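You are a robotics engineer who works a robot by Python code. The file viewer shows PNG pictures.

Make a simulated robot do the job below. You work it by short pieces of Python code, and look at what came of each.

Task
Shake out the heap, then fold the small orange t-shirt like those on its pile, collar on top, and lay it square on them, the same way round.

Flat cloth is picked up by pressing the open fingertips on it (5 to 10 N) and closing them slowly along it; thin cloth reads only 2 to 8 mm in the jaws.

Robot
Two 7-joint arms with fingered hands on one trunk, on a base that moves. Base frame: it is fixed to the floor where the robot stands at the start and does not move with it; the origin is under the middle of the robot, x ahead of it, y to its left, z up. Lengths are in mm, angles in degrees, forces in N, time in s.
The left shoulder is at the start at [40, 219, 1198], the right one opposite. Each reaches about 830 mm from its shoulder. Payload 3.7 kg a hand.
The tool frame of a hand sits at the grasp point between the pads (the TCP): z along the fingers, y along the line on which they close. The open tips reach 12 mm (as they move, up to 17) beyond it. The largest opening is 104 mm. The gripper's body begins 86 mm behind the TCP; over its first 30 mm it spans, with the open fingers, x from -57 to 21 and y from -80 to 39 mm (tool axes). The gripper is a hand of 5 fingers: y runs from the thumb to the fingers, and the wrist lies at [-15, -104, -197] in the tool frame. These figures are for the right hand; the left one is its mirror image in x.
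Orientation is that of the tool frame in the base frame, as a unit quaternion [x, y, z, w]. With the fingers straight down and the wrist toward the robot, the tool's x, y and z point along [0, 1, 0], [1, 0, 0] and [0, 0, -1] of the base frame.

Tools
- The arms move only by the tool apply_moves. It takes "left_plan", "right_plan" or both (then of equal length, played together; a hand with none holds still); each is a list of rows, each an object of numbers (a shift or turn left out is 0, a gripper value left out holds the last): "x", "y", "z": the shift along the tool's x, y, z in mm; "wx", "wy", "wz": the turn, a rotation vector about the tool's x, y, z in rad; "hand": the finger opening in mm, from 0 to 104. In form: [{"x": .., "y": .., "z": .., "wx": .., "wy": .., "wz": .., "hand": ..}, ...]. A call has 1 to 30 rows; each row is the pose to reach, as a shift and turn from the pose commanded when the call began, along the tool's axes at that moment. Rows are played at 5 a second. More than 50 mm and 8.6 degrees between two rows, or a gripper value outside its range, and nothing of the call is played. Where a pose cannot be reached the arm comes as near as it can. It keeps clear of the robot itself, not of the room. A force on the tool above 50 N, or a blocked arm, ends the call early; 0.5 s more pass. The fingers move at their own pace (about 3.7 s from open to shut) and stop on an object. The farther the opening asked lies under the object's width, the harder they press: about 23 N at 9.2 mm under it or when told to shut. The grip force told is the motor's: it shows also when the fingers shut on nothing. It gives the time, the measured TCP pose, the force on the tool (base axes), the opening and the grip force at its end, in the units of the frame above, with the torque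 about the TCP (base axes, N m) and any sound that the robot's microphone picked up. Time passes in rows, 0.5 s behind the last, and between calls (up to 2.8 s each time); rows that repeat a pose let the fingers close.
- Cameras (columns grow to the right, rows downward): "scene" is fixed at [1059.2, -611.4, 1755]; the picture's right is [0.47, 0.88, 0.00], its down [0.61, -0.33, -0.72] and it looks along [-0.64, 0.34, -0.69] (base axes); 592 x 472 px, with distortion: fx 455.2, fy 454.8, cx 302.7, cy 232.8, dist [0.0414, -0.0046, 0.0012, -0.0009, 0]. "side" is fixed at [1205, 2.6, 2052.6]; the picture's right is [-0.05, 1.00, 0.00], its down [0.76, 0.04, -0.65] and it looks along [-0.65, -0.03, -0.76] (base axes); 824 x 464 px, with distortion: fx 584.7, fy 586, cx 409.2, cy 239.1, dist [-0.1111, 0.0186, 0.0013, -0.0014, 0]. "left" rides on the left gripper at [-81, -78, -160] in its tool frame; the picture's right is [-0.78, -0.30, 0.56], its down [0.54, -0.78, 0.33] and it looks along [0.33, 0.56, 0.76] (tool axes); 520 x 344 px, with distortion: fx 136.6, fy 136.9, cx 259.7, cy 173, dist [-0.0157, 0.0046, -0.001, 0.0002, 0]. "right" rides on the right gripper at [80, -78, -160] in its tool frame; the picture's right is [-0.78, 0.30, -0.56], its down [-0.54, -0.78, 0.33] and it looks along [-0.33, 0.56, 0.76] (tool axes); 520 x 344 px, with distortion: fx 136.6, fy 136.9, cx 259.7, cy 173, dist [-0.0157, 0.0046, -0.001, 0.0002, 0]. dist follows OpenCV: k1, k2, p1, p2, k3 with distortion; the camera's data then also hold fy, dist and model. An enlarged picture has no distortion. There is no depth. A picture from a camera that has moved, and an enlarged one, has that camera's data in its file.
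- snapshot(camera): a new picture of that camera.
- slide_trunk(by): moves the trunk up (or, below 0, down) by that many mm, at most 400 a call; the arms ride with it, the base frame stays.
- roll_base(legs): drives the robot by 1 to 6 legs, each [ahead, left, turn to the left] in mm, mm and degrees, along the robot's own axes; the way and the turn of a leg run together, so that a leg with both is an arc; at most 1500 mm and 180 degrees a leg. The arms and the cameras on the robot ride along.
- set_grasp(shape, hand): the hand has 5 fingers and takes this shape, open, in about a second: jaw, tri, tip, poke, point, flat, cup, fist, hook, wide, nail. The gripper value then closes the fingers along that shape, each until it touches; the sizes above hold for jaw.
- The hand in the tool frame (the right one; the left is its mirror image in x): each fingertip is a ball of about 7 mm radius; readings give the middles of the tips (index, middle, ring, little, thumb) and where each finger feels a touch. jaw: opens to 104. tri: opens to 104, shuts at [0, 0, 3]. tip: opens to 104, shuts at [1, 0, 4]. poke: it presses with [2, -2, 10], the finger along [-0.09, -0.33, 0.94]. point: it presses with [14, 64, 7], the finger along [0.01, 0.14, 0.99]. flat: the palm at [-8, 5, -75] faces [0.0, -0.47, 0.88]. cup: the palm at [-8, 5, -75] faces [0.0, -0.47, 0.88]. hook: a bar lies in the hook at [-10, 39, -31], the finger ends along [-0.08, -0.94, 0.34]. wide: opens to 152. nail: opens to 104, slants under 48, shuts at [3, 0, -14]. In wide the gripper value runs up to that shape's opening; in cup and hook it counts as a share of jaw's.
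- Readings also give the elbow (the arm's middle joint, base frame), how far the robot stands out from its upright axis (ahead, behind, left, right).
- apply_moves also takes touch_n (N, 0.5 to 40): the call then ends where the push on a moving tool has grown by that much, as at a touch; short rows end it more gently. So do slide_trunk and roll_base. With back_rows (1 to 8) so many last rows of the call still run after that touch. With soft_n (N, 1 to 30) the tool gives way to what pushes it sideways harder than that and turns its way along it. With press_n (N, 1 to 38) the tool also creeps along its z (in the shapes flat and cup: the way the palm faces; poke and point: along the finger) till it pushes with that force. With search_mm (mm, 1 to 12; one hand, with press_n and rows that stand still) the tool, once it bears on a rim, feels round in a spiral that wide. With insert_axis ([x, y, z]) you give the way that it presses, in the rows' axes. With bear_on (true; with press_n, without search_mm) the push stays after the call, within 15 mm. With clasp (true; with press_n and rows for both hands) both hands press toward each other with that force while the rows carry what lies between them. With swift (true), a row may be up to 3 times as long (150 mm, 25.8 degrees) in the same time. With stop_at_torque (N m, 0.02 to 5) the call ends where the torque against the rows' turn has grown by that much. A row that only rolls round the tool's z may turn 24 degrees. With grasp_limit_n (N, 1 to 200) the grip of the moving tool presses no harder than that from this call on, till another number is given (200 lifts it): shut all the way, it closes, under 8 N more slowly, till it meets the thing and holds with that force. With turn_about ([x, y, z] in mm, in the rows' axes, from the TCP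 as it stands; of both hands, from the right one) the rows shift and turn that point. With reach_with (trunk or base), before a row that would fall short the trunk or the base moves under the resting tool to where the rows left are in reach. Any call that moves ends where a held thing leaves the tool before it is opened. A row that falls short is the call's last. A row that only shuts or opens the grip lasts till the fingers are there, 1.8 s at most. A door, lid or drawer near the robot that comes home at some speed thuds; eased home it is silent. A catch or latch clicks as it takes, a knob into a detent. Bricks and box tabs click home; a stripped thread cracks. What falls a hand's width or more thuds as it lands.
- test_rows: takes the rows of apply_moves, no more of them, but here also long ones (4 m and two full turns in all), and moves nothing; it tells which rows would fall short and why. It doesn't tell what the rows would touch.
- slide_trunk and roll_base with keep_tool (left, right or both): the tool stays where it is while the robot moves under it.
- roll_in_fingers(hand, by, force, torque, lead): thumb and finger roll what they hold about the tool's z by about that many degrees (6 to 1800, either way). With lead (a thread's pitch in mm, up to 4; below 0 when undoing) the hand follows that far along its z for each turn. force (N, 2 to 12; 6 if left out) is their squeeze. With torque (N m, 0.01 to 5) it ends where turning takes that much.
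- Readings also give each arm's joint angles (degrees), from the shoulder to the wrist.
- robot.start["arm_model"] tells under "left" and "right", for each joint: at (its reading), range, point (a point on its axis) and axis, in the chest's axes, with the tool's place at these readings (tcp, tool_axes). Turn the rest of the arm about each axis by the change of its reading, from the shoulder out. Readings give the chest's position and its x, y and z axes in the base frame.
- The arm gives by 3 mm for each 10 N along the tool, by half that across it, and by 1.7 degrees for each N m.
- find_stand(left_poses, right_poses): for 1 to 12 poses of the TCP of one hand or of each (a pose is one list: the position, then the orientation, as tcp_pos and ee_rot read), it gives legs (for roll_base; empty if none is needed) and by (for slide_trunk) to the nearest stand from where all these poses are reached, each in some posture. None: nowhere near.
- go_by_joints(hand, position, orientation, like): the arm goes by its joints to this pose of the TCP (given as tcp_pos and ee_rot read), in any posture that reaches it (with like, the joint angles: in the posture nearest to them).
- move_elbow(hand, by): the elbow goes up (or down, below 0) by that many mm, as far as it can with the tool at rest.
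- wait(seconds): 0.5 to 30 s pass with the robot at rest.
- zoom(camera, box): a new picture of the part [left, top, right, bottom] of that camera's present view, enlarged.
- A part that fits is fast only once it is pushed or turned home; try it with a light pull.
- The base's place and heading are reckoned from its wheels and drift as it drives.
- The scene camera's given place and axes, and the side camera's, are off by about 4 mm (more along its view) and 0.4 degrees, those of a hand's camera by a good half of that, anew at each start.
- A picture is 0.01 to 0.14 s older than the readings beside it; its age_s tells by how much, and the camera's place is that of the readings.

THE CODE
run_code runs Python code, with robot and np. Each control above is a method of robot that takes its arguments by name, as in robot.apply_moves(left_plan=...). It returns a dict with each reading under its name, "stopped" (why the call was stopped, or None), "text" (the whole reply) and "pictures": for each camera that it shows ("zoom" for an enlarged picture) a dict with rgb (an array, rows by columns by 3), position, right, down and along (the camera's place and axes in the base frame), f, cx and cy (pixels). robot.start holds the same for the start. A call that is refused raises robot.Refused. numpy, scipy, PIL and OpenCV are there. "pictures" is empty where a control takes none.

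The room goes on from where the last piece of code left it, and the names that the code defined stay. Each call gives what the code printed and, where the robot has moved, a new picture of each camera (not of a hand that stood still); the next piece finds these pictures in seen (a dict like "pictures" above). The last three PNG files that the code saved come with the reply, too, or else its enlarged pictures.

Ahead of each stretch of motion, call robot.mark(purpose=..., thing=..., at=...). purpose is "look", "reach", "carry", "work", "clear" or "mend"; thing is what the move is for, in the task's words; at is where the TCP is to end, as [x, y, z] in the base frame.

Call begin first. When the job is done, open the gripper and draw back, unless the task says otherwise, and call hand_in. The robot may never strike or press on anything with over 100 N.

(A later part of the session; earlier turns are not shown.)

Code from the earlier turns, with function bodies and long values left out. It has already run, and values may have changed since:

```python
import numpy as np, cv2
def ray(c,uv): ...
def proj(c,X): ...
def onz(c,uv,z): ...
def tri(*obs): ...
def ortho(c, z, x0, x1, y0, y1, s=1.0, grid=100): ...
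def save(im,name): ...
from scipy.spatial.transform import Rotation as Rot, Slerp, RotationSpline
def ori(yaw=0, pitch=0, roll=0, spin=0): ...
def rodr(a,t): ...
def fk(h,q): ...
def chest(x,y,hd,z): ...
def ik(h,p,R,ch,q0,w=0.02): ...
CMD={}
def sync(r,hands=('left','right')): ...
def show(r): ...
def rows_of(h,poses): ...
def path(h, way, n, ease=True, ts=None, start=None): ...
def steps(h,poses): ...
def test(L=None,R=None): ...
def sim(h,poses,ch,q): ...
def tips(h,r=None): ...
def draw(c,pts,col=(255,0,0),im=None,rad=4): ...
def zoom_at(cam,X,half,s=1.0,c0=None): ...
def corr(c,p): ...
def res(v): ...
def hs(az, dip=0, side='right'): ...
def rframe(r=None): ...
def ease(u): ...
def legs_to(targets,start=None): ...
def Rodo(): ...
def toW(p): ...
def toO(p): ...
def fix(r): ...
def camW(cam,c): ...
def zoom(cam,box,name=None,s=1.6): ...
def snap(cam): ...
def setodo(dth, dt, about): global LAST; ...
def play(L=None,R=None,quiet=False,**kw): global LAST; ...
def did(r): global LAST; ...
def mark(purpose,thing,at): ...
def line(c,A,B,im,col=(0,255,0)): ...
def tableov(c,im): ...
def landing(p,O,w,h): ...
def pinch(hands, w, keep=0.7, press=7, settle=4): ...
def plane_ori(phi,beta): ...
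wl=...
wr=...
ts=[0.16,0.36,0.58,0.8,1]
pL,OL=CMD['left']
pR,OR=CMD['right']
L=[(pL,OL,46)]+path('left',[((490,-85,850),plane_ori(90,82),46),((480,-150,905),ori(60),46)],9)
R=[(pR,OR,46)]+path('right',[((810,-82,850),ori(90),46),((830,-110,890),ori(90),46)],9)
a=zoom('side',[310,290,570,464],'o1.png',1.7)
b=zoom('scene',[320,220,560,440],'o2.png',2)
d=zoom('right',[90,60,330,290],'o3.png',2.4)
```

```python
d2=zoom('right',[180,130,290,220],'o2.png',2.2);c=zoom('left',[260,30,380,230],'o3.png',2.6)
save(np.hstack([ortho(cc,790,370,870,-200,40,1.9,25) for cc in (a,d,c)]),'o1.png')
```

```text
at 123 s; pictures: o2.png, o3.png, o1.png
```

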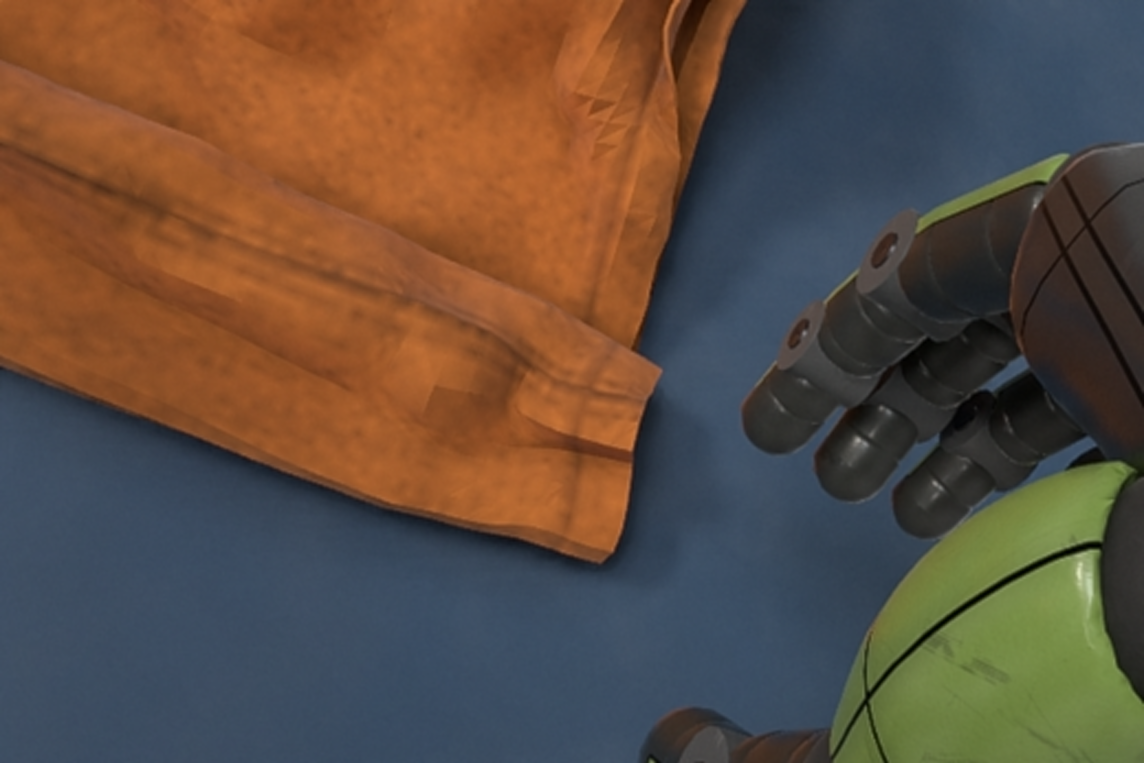

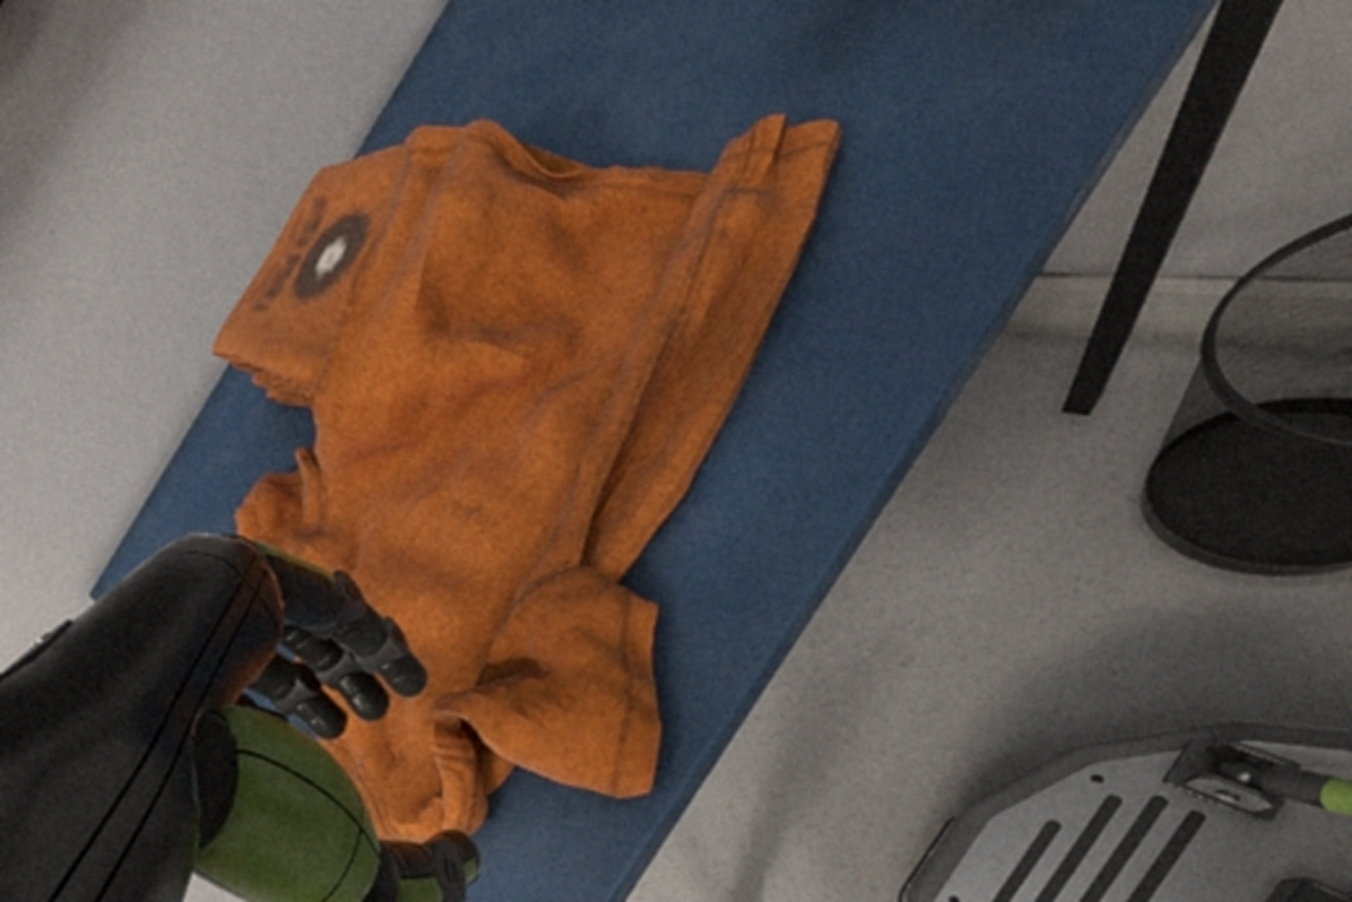

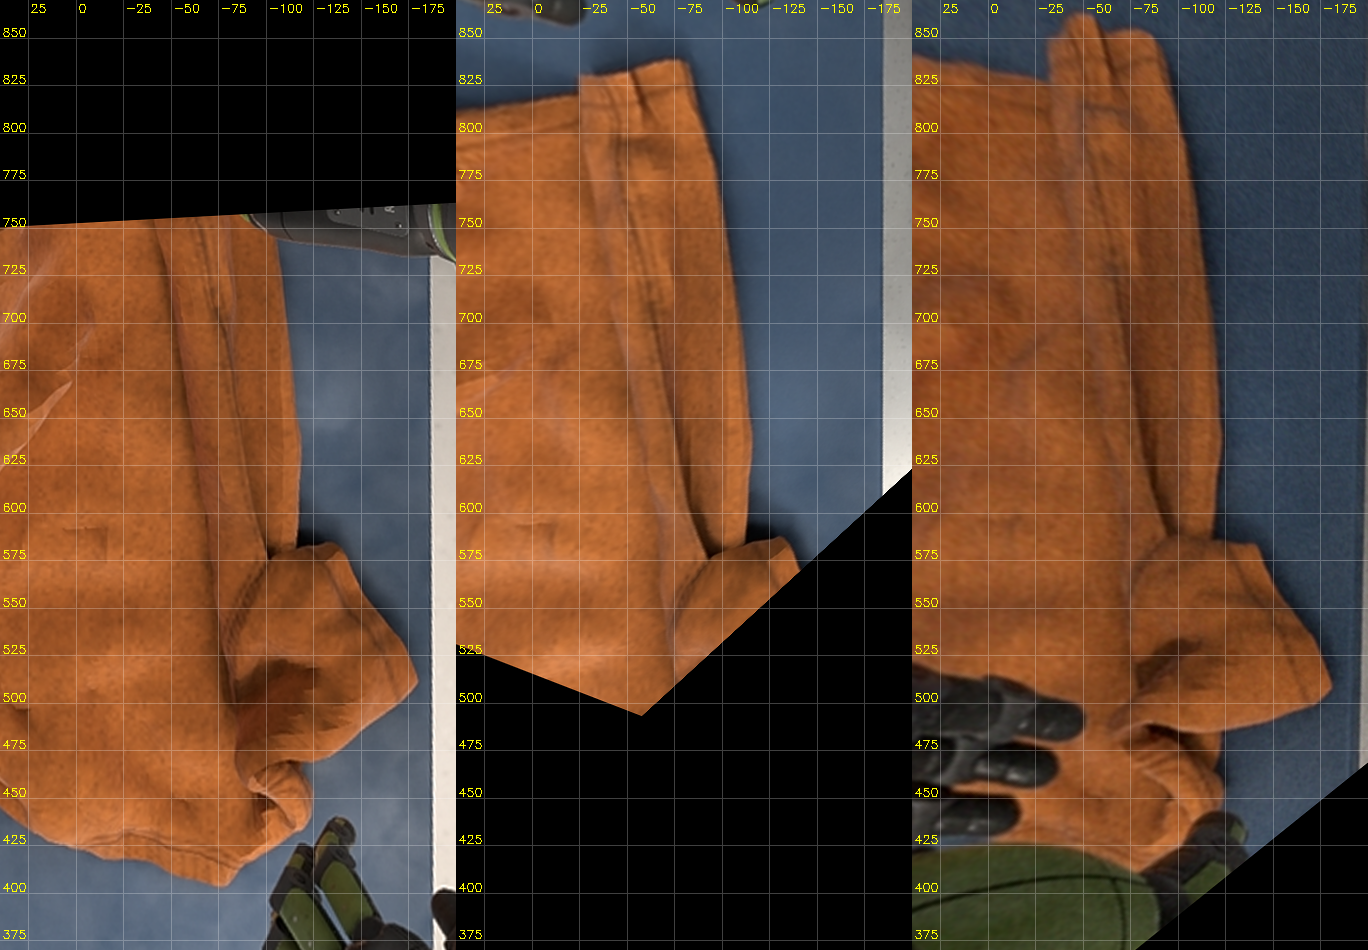

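```python
mark('reach','small orange t-shirt (near sleeve and near hem)',[803,-75,800])
L=path('left',[((511,-154,845),ori(34),40),((512,-154,798),ori(34),40)],8)
R=path('right',[((804,-77,845),ori(97),40),((803,-75,806),ori(97),40)],8)
r=play(L=L,R=R)
r=pinch(('left','right'),40,keep={'left':0.5,'right':0.7})
c=zoom('left',[200,140,350,250],'o1.png',2);d=zoom('right',[170,140,320,250],'o2.png',2)
```

```text
t 126.0 stopped None base [601.4, -525.7, 89.6] chest z 1197.7 out [520.0, 320.0, 520.0, 540.0]
  left [511.1, -153.5, 798.4] F [-0.2, -0.6, 0.1] w 39.4 g 0.2 q [45.3, 49.4, -78.9, 118.2, 42.9, -47.2, 17.7] elb [154.0, -323.0, 1045.0]
  right [804.0, -75.4, 805.9] F [0.0, 0.2, -0.3] w 39.0 g 0.1 q [61.7, 55.6, -94.7, 114.5, 25.5, -55.8, 73.8] elb [1070.0, -317.0, 1104.0]
   ["left joints allow a turn about the tool's z of: [200.0, -90.0]", "right joints allow a turn about the tool's z of: [120.0, -40.0]"]
   right off plan by 14.2
t 129.8 stopped None base [601.4, -525.7, 89.6] chest z 1197.6 out [510.0, 320.0, 510.0, 530.0]
  left [519.0, -147.3, 794.1] F [-0.3, 0.9, 7.4] w 0.0 g 23.2 q [45.2, 47.4, -78.8, 116.1, 42.5, -46.8, 17.5] elb [161.0, -318.0, 1040.0]
  right [801.5, -62.4, 791.8] F [-0.3, -0.8, 7.2] w 0.0 g 23.1 q [60.5, 53.2, -94.4, 109.9, 24.9, -53.5, 73.2] elb [1062.0, -310.0, 1096.0]
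   ["left joints allow a turn about the tool's z of: [200.0, -120.0]", "right joints allow a turn about the tool's z of: [130.0, -40.0]"]
left [[-7.1, 6.1, 5.7], [10.2, 4.6, 3.6], [27.6, -0.5, 0.3], [42.6, 2.6, -12.0], [0.1, -6.8, 4.3]] [0.08, -0.07, 0.04]
right [[6.1, 0.8, 3.7], [-9.7, 4.0, 3.3], [-28.1, 0.6, -0.1], [-41.7, 0.5, -11.3], [-0.6, -3.0, 2.4]] [0.0, -0.03, 0.0]
at 130 s; pictures: scene, right, left, side, o1.png, o2.png
```

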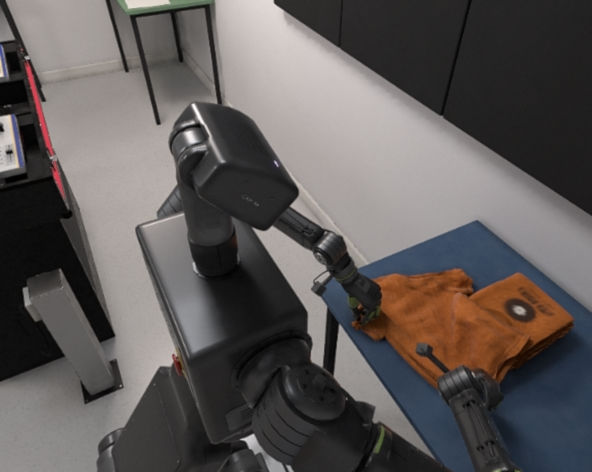

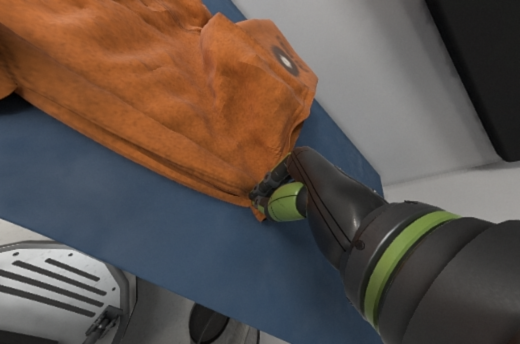

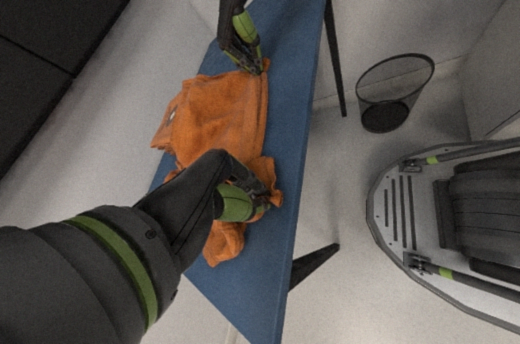

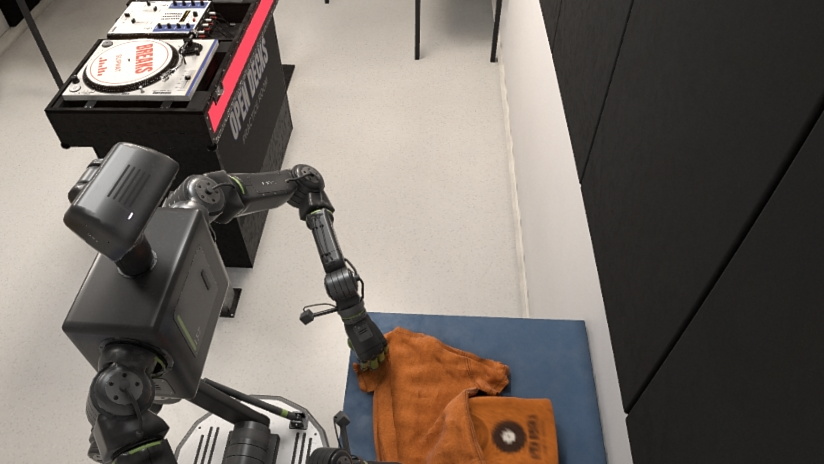

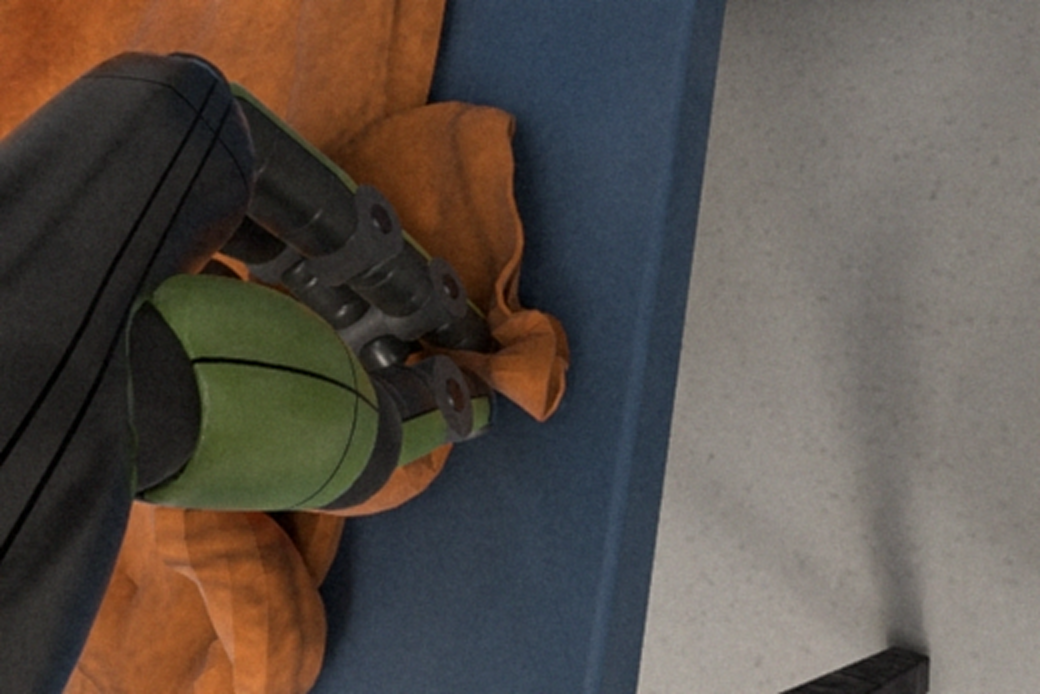

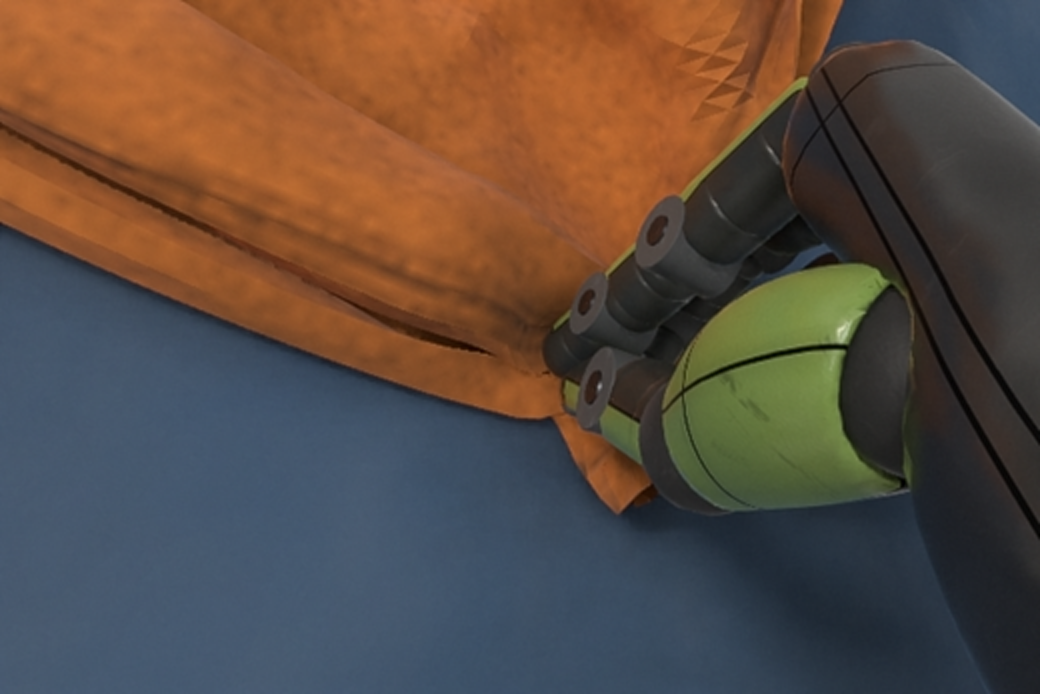

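```python
mark('work','spread the small orange t-shirt: pull the near side out',[803,-97,792])
pL,OL=CMD['left'];pR,OR=CMD['right']
L=path('left',[((518,-165,815),ori(30),0),((512,-238,820),ori(22),0)],9)
R=path('right',[(pR+[3,-35,0],OR,0)],9)
r=play(L=L,R=R)
a=zoom('side',[280,290,540,464],'o1.png',1.7);d=zoom('right',[90,60,330,290],'o2.png',2.4);b=zoom('scene',[310,220,550,440],'o3.png',2)
```

```text
t 132.1 stopped None base [601.4, -525.7, 89.6] chest z 1197.5 out [480.0, 320.0, 540.0, 540.0]
  left [511.5, -239.3, 816.6] F [1.4, 0.2, -0.3] w 0.0 g 23.2 q [43.4, 55.7, -82.2, 131.5, 43.8, -47.6, 10.8] elb [130.0, -346.0, 1058.0]
  right [803.7, -96.3, 792.2] F [-1.4, 1.0, 7.0] w 0.0 g 22.5 q [57.4, 56.7, -94.2, 116.7, 20.0, -56.2, 76.3] elb [1074.0, -328.0, 1094.0]
   ["left joints allow a turn about the tool's z of: [250.0, -120.0]", "right joints allow a turn about the tool's z of: [120.0, -40.0]"]
at 133 s; pictures: scene, right, left, side, o1.png, o2.png, o3.png
```

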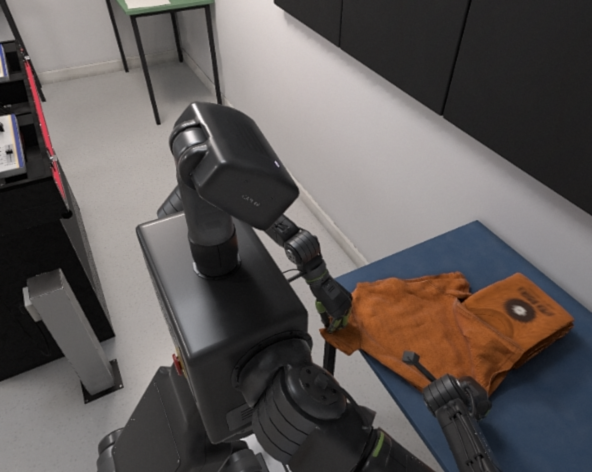

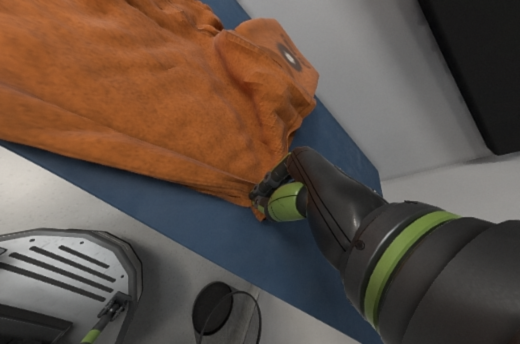

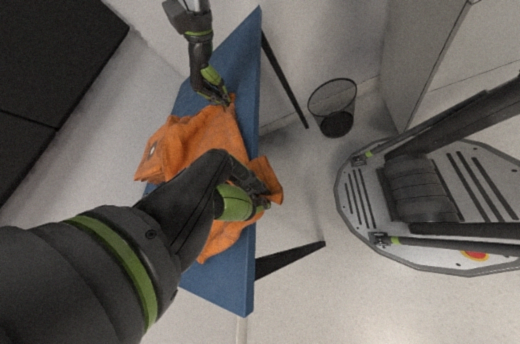

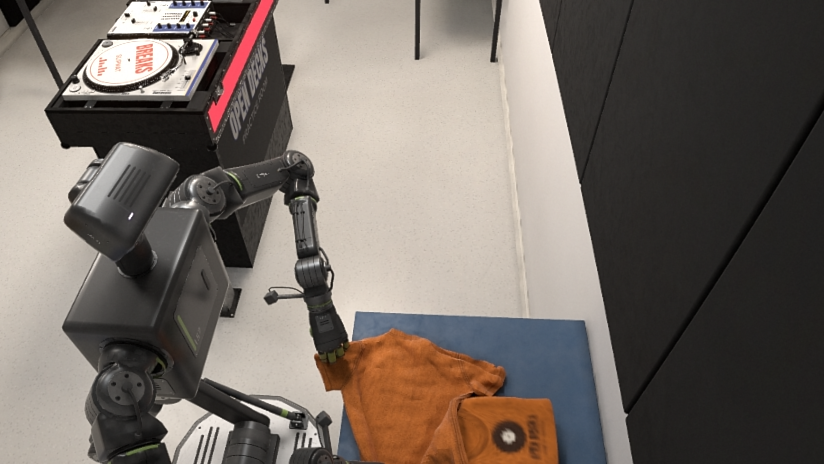

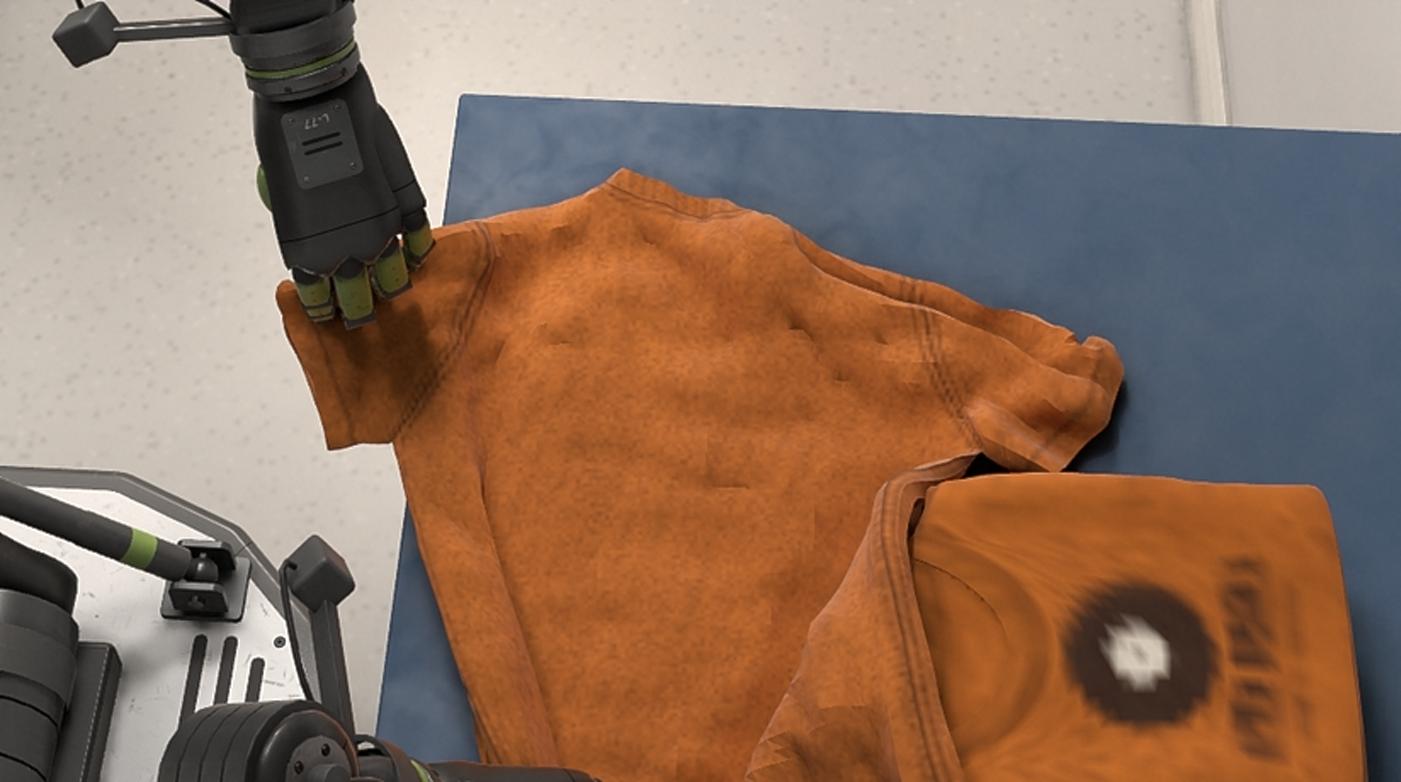

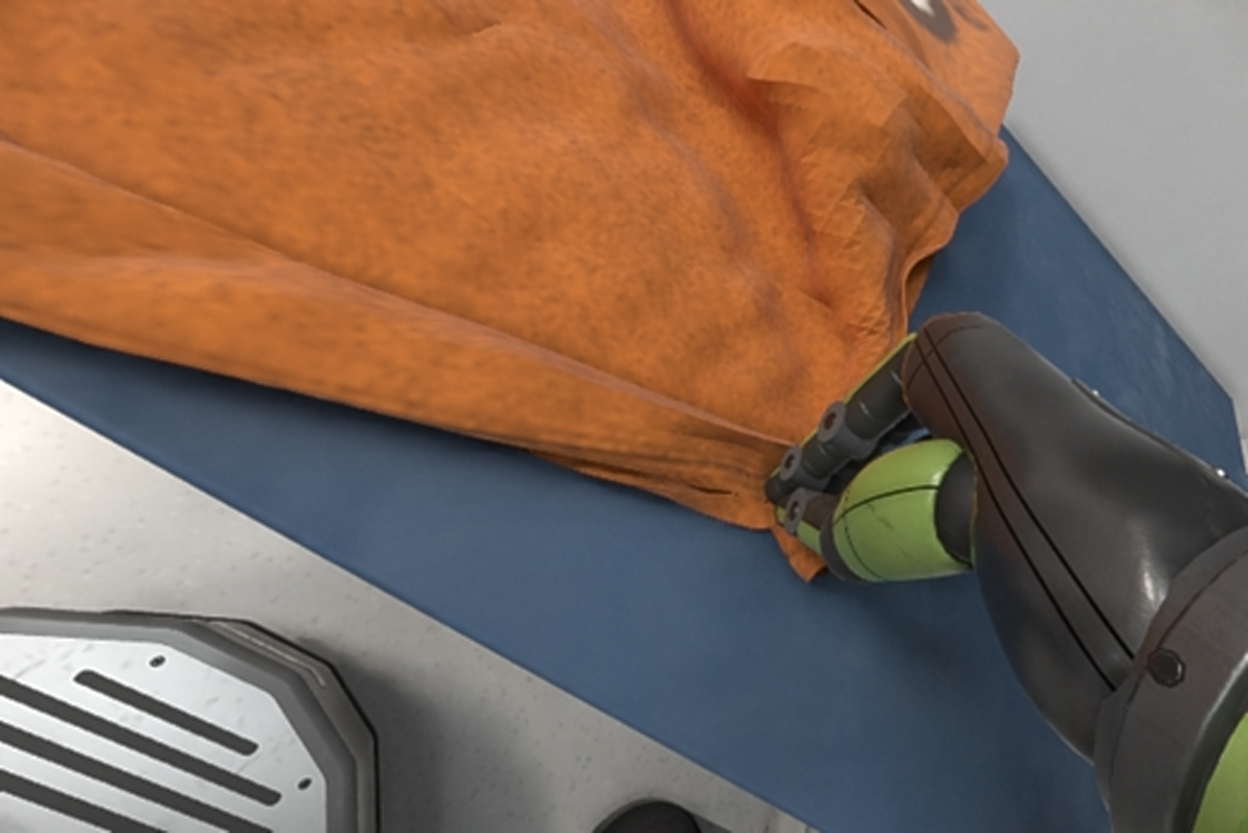

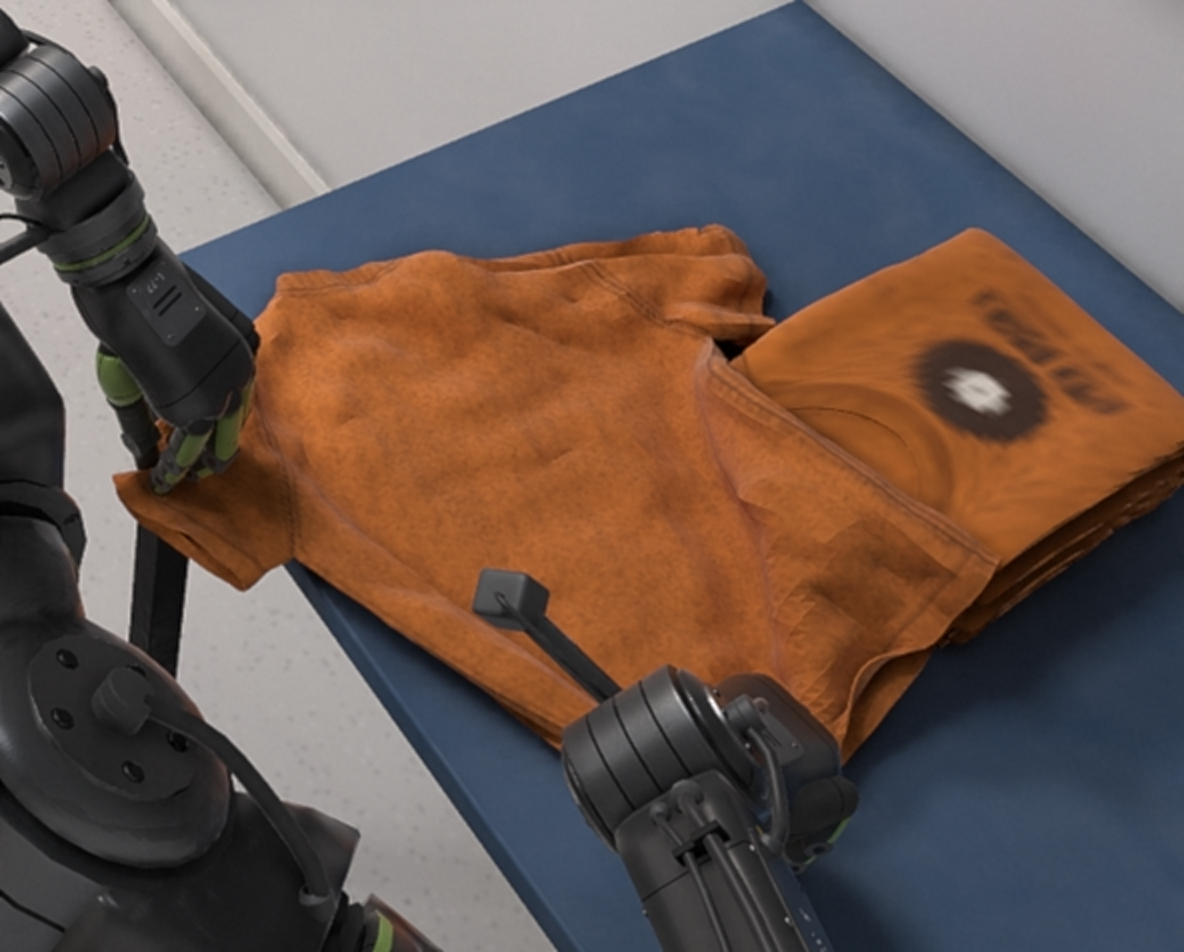

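```python
mark('work','spread the small orange t-shirt: draw it off the pile',[806,-160,792])
pL,OL=CMD['left'];pR,OR=CMD['right']
L=path('left',[((512,-290,812),ori(10),0)],8)
R=path('right',[(pR+[2,-64,0],ori(92),0)],8)
test(L=L,R=R)
r=play(L=L,R=R)
a=zoom('side',[260,290,520,464],'o1.png',1.7);d=zoom('right',[90,20,330,250],'o2.png',2.4);b=zoom('scene',[310,220,550,440],None,2)
save(np.hstack([ortho(cc,788,350,880,-330,200,1.4,50) for cc in (a,b)]),'o3.png')
```

```text
steps L (np.float64(8.3), np.float64(1.9))
steps R (np.float64(10.1), np.float64(0.8))
every row is in reach
left fingertips at the last pose, as now bent (base frame): [[538.0, -312.0, 803.0], [533.0, -295.0, 803.0], [526.0, -278.0, 808.0], [526.0, -263.0, 820.0], [525.0, -307.0, 804.0]]
right fingertips at the last pose, as now bent (base frame): [[823.0, -182.0, 784.0], [839.0, -178.0, 784.0], [857.0, -182.0, 788.0], [871.0, -181.0, 800.0], [830.0, -186.0, 786.0]]
t 134.7 stopped None base [601.4, -525.6, 89.6] chest z 1198.1 out [410.0, 320.0, 540.0, 550.0]
  left [511.0, -291.5, 808.9] F [0.7, 0.3, -0.1] w 0.0 g 23.4 q [42.1, 57.6, -87.1, 135.1, 45.2, -45.3, 0.4] elb [125.0, -356.0, 1061.0]
  right [806.8, -160.8, 792.8] F [-1.5, 1.7, 7.7] w 0.0 g 23.3 q [51.6, 60.7, -95.4, 128.0, 10.8, -65.5, 86.0] elb [1087.0, -355.0, 1090.0]
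   ["left joints allow a turn about the tool's z of: [250.0, -130.0]", "right joints allow a turn about the tool's z of: [90.0, -50.0]"]
at 135 s; pictures: scene, right, left, side, o1.png, o2.png, o3.png
```

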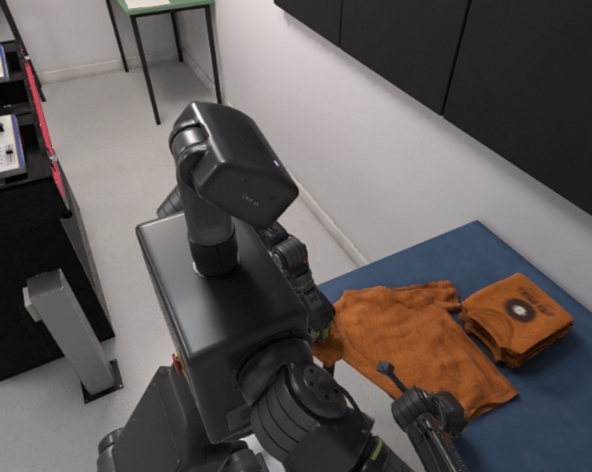

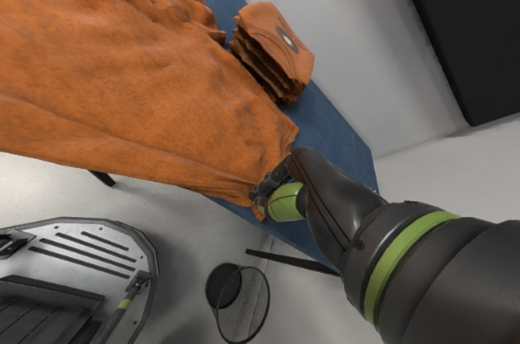

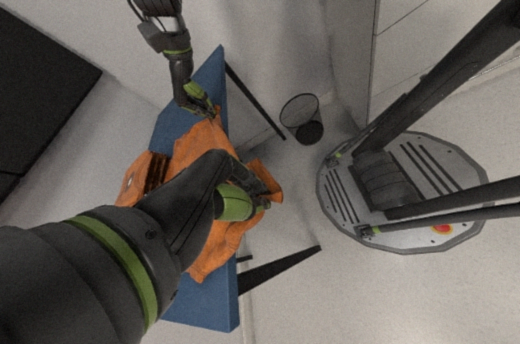

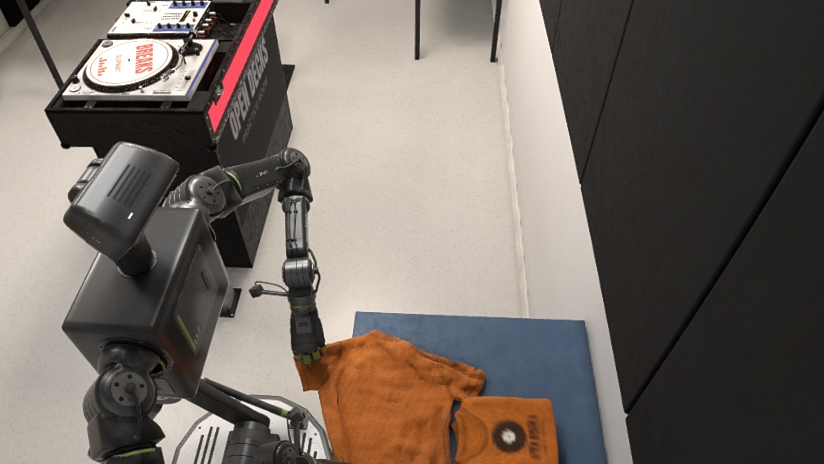

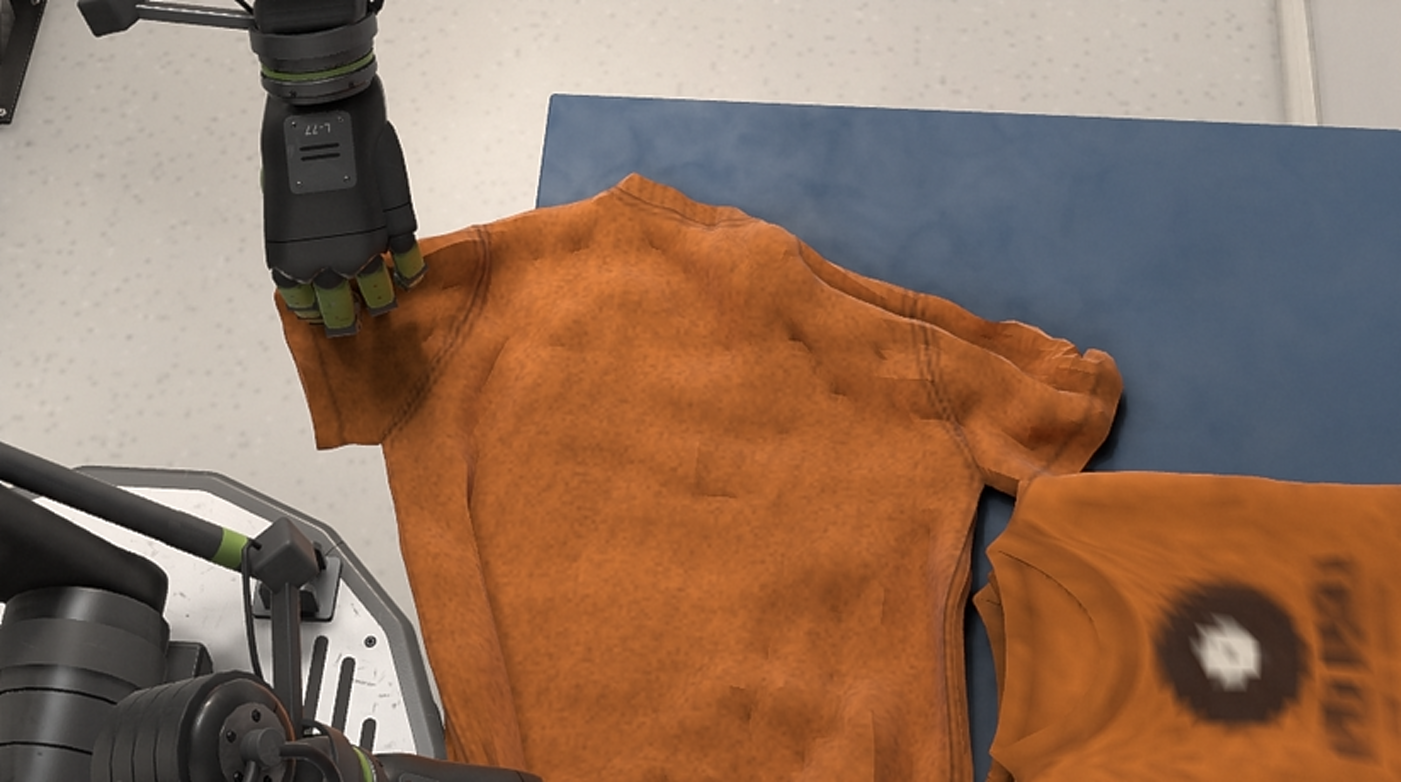

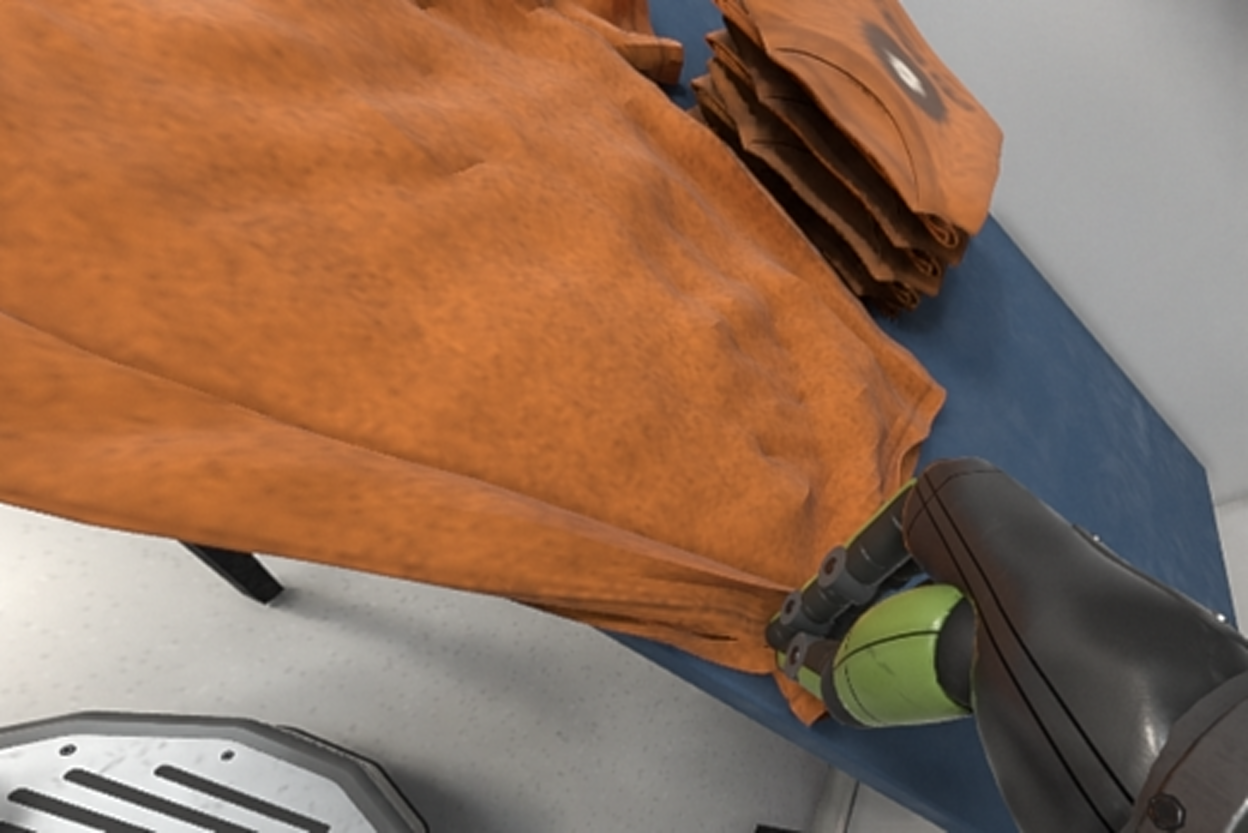

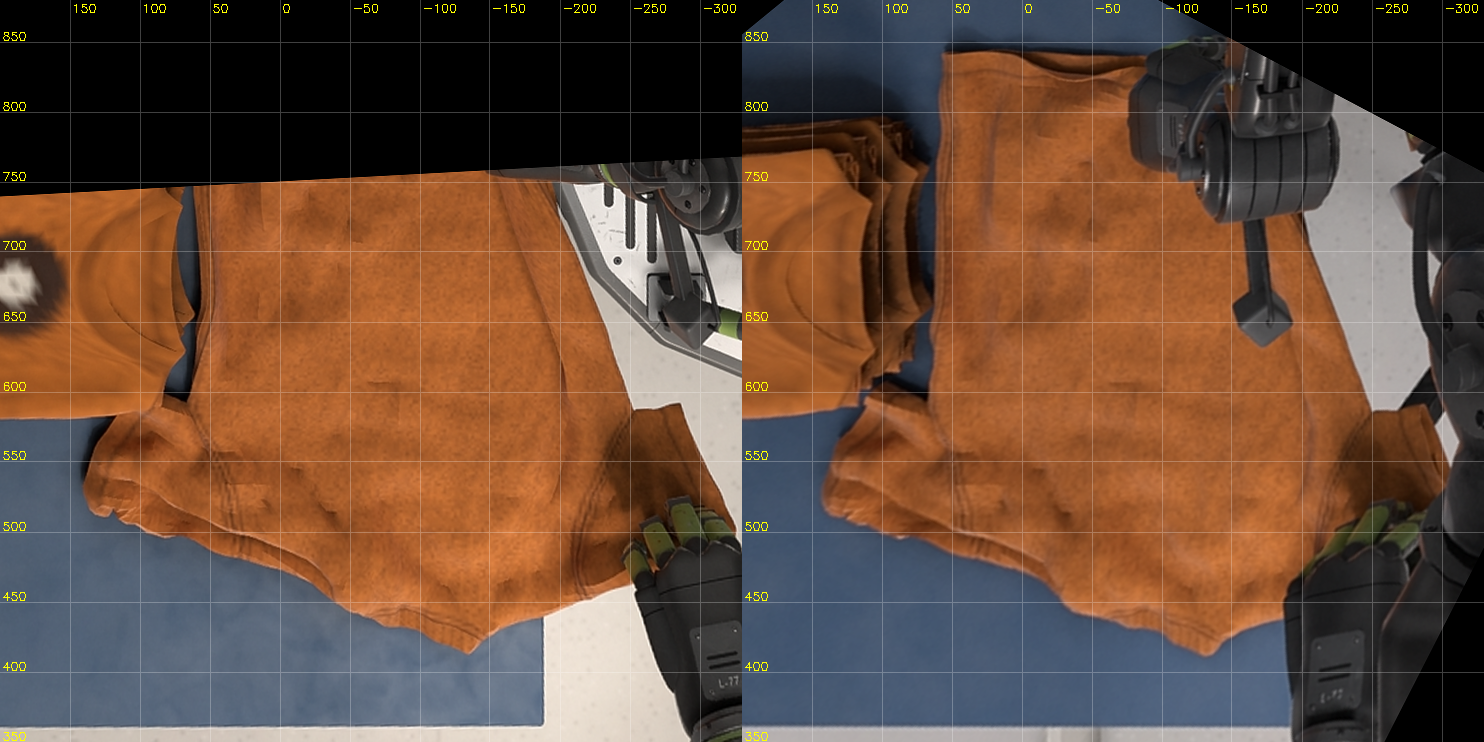

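```python
def rx(a): return Rot.from_euler('x',a,degrees=True)
mark('work','fold the near side and sleeve of the t-shirt in',[511,-80,824])
L=path('left',[((511,-258,862),rx(-5)*ori(10),0),((511,-188,886),rx(-15)*ori(8),0),((511,-122,865),rx(-25)*ori(4),0),((511,-80,824),rx(-28)*ori(0),0)],16)
test(L=L)
r=play(L=L)
a=zoom('side',[300,290,520,464],'o1.png',1.7);d=zoom('right',[0,40,300,270],'o2.png',2.4);b=zoom('scene',[310,240,520,430],'o3.png',2)
```

```text
steps L (np.float64(21.8), np.float64(3.2))
every row is in reach
left fingertips at the last pose, as now bent (base frame): [[540.0, -104.0, 818.0], [539.0, -89.0, 810.0], [535.0, -71.0, 806.0], [537.0, -52.0, 810.0], [528.0, -97.0, 816.0]]
t 138.3 stopped None base [601.4, -525.7, 89.6] chest z 1197.9 out [610.0, 320.0, 410.0, 550.0]
  left [511.4, -81.4, 819.9] F [0.7, -0.6, 0.0] w 0.0 g 23.0 q [61.6, 25.3, -77.6, 59.4, 113.9, -79.6, -56.3] elb [264.0, -221.0, 1062.0]
  right [806.8, -160.9, 792.8] F [-0.9, 1.1, 7.8] w 0.0 g 23.3 q [51.2, 60.7, -95.4, 128.4, 10.1, -66.0, 86.8] elb [1087.0, -355.0, 1089.0]
   ["left joints allow a turn about the tool's z of: [30.0, -200.0]"]
at 138 s; pictures: scene, left, side, o1.png, o2.png, o3.png
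```

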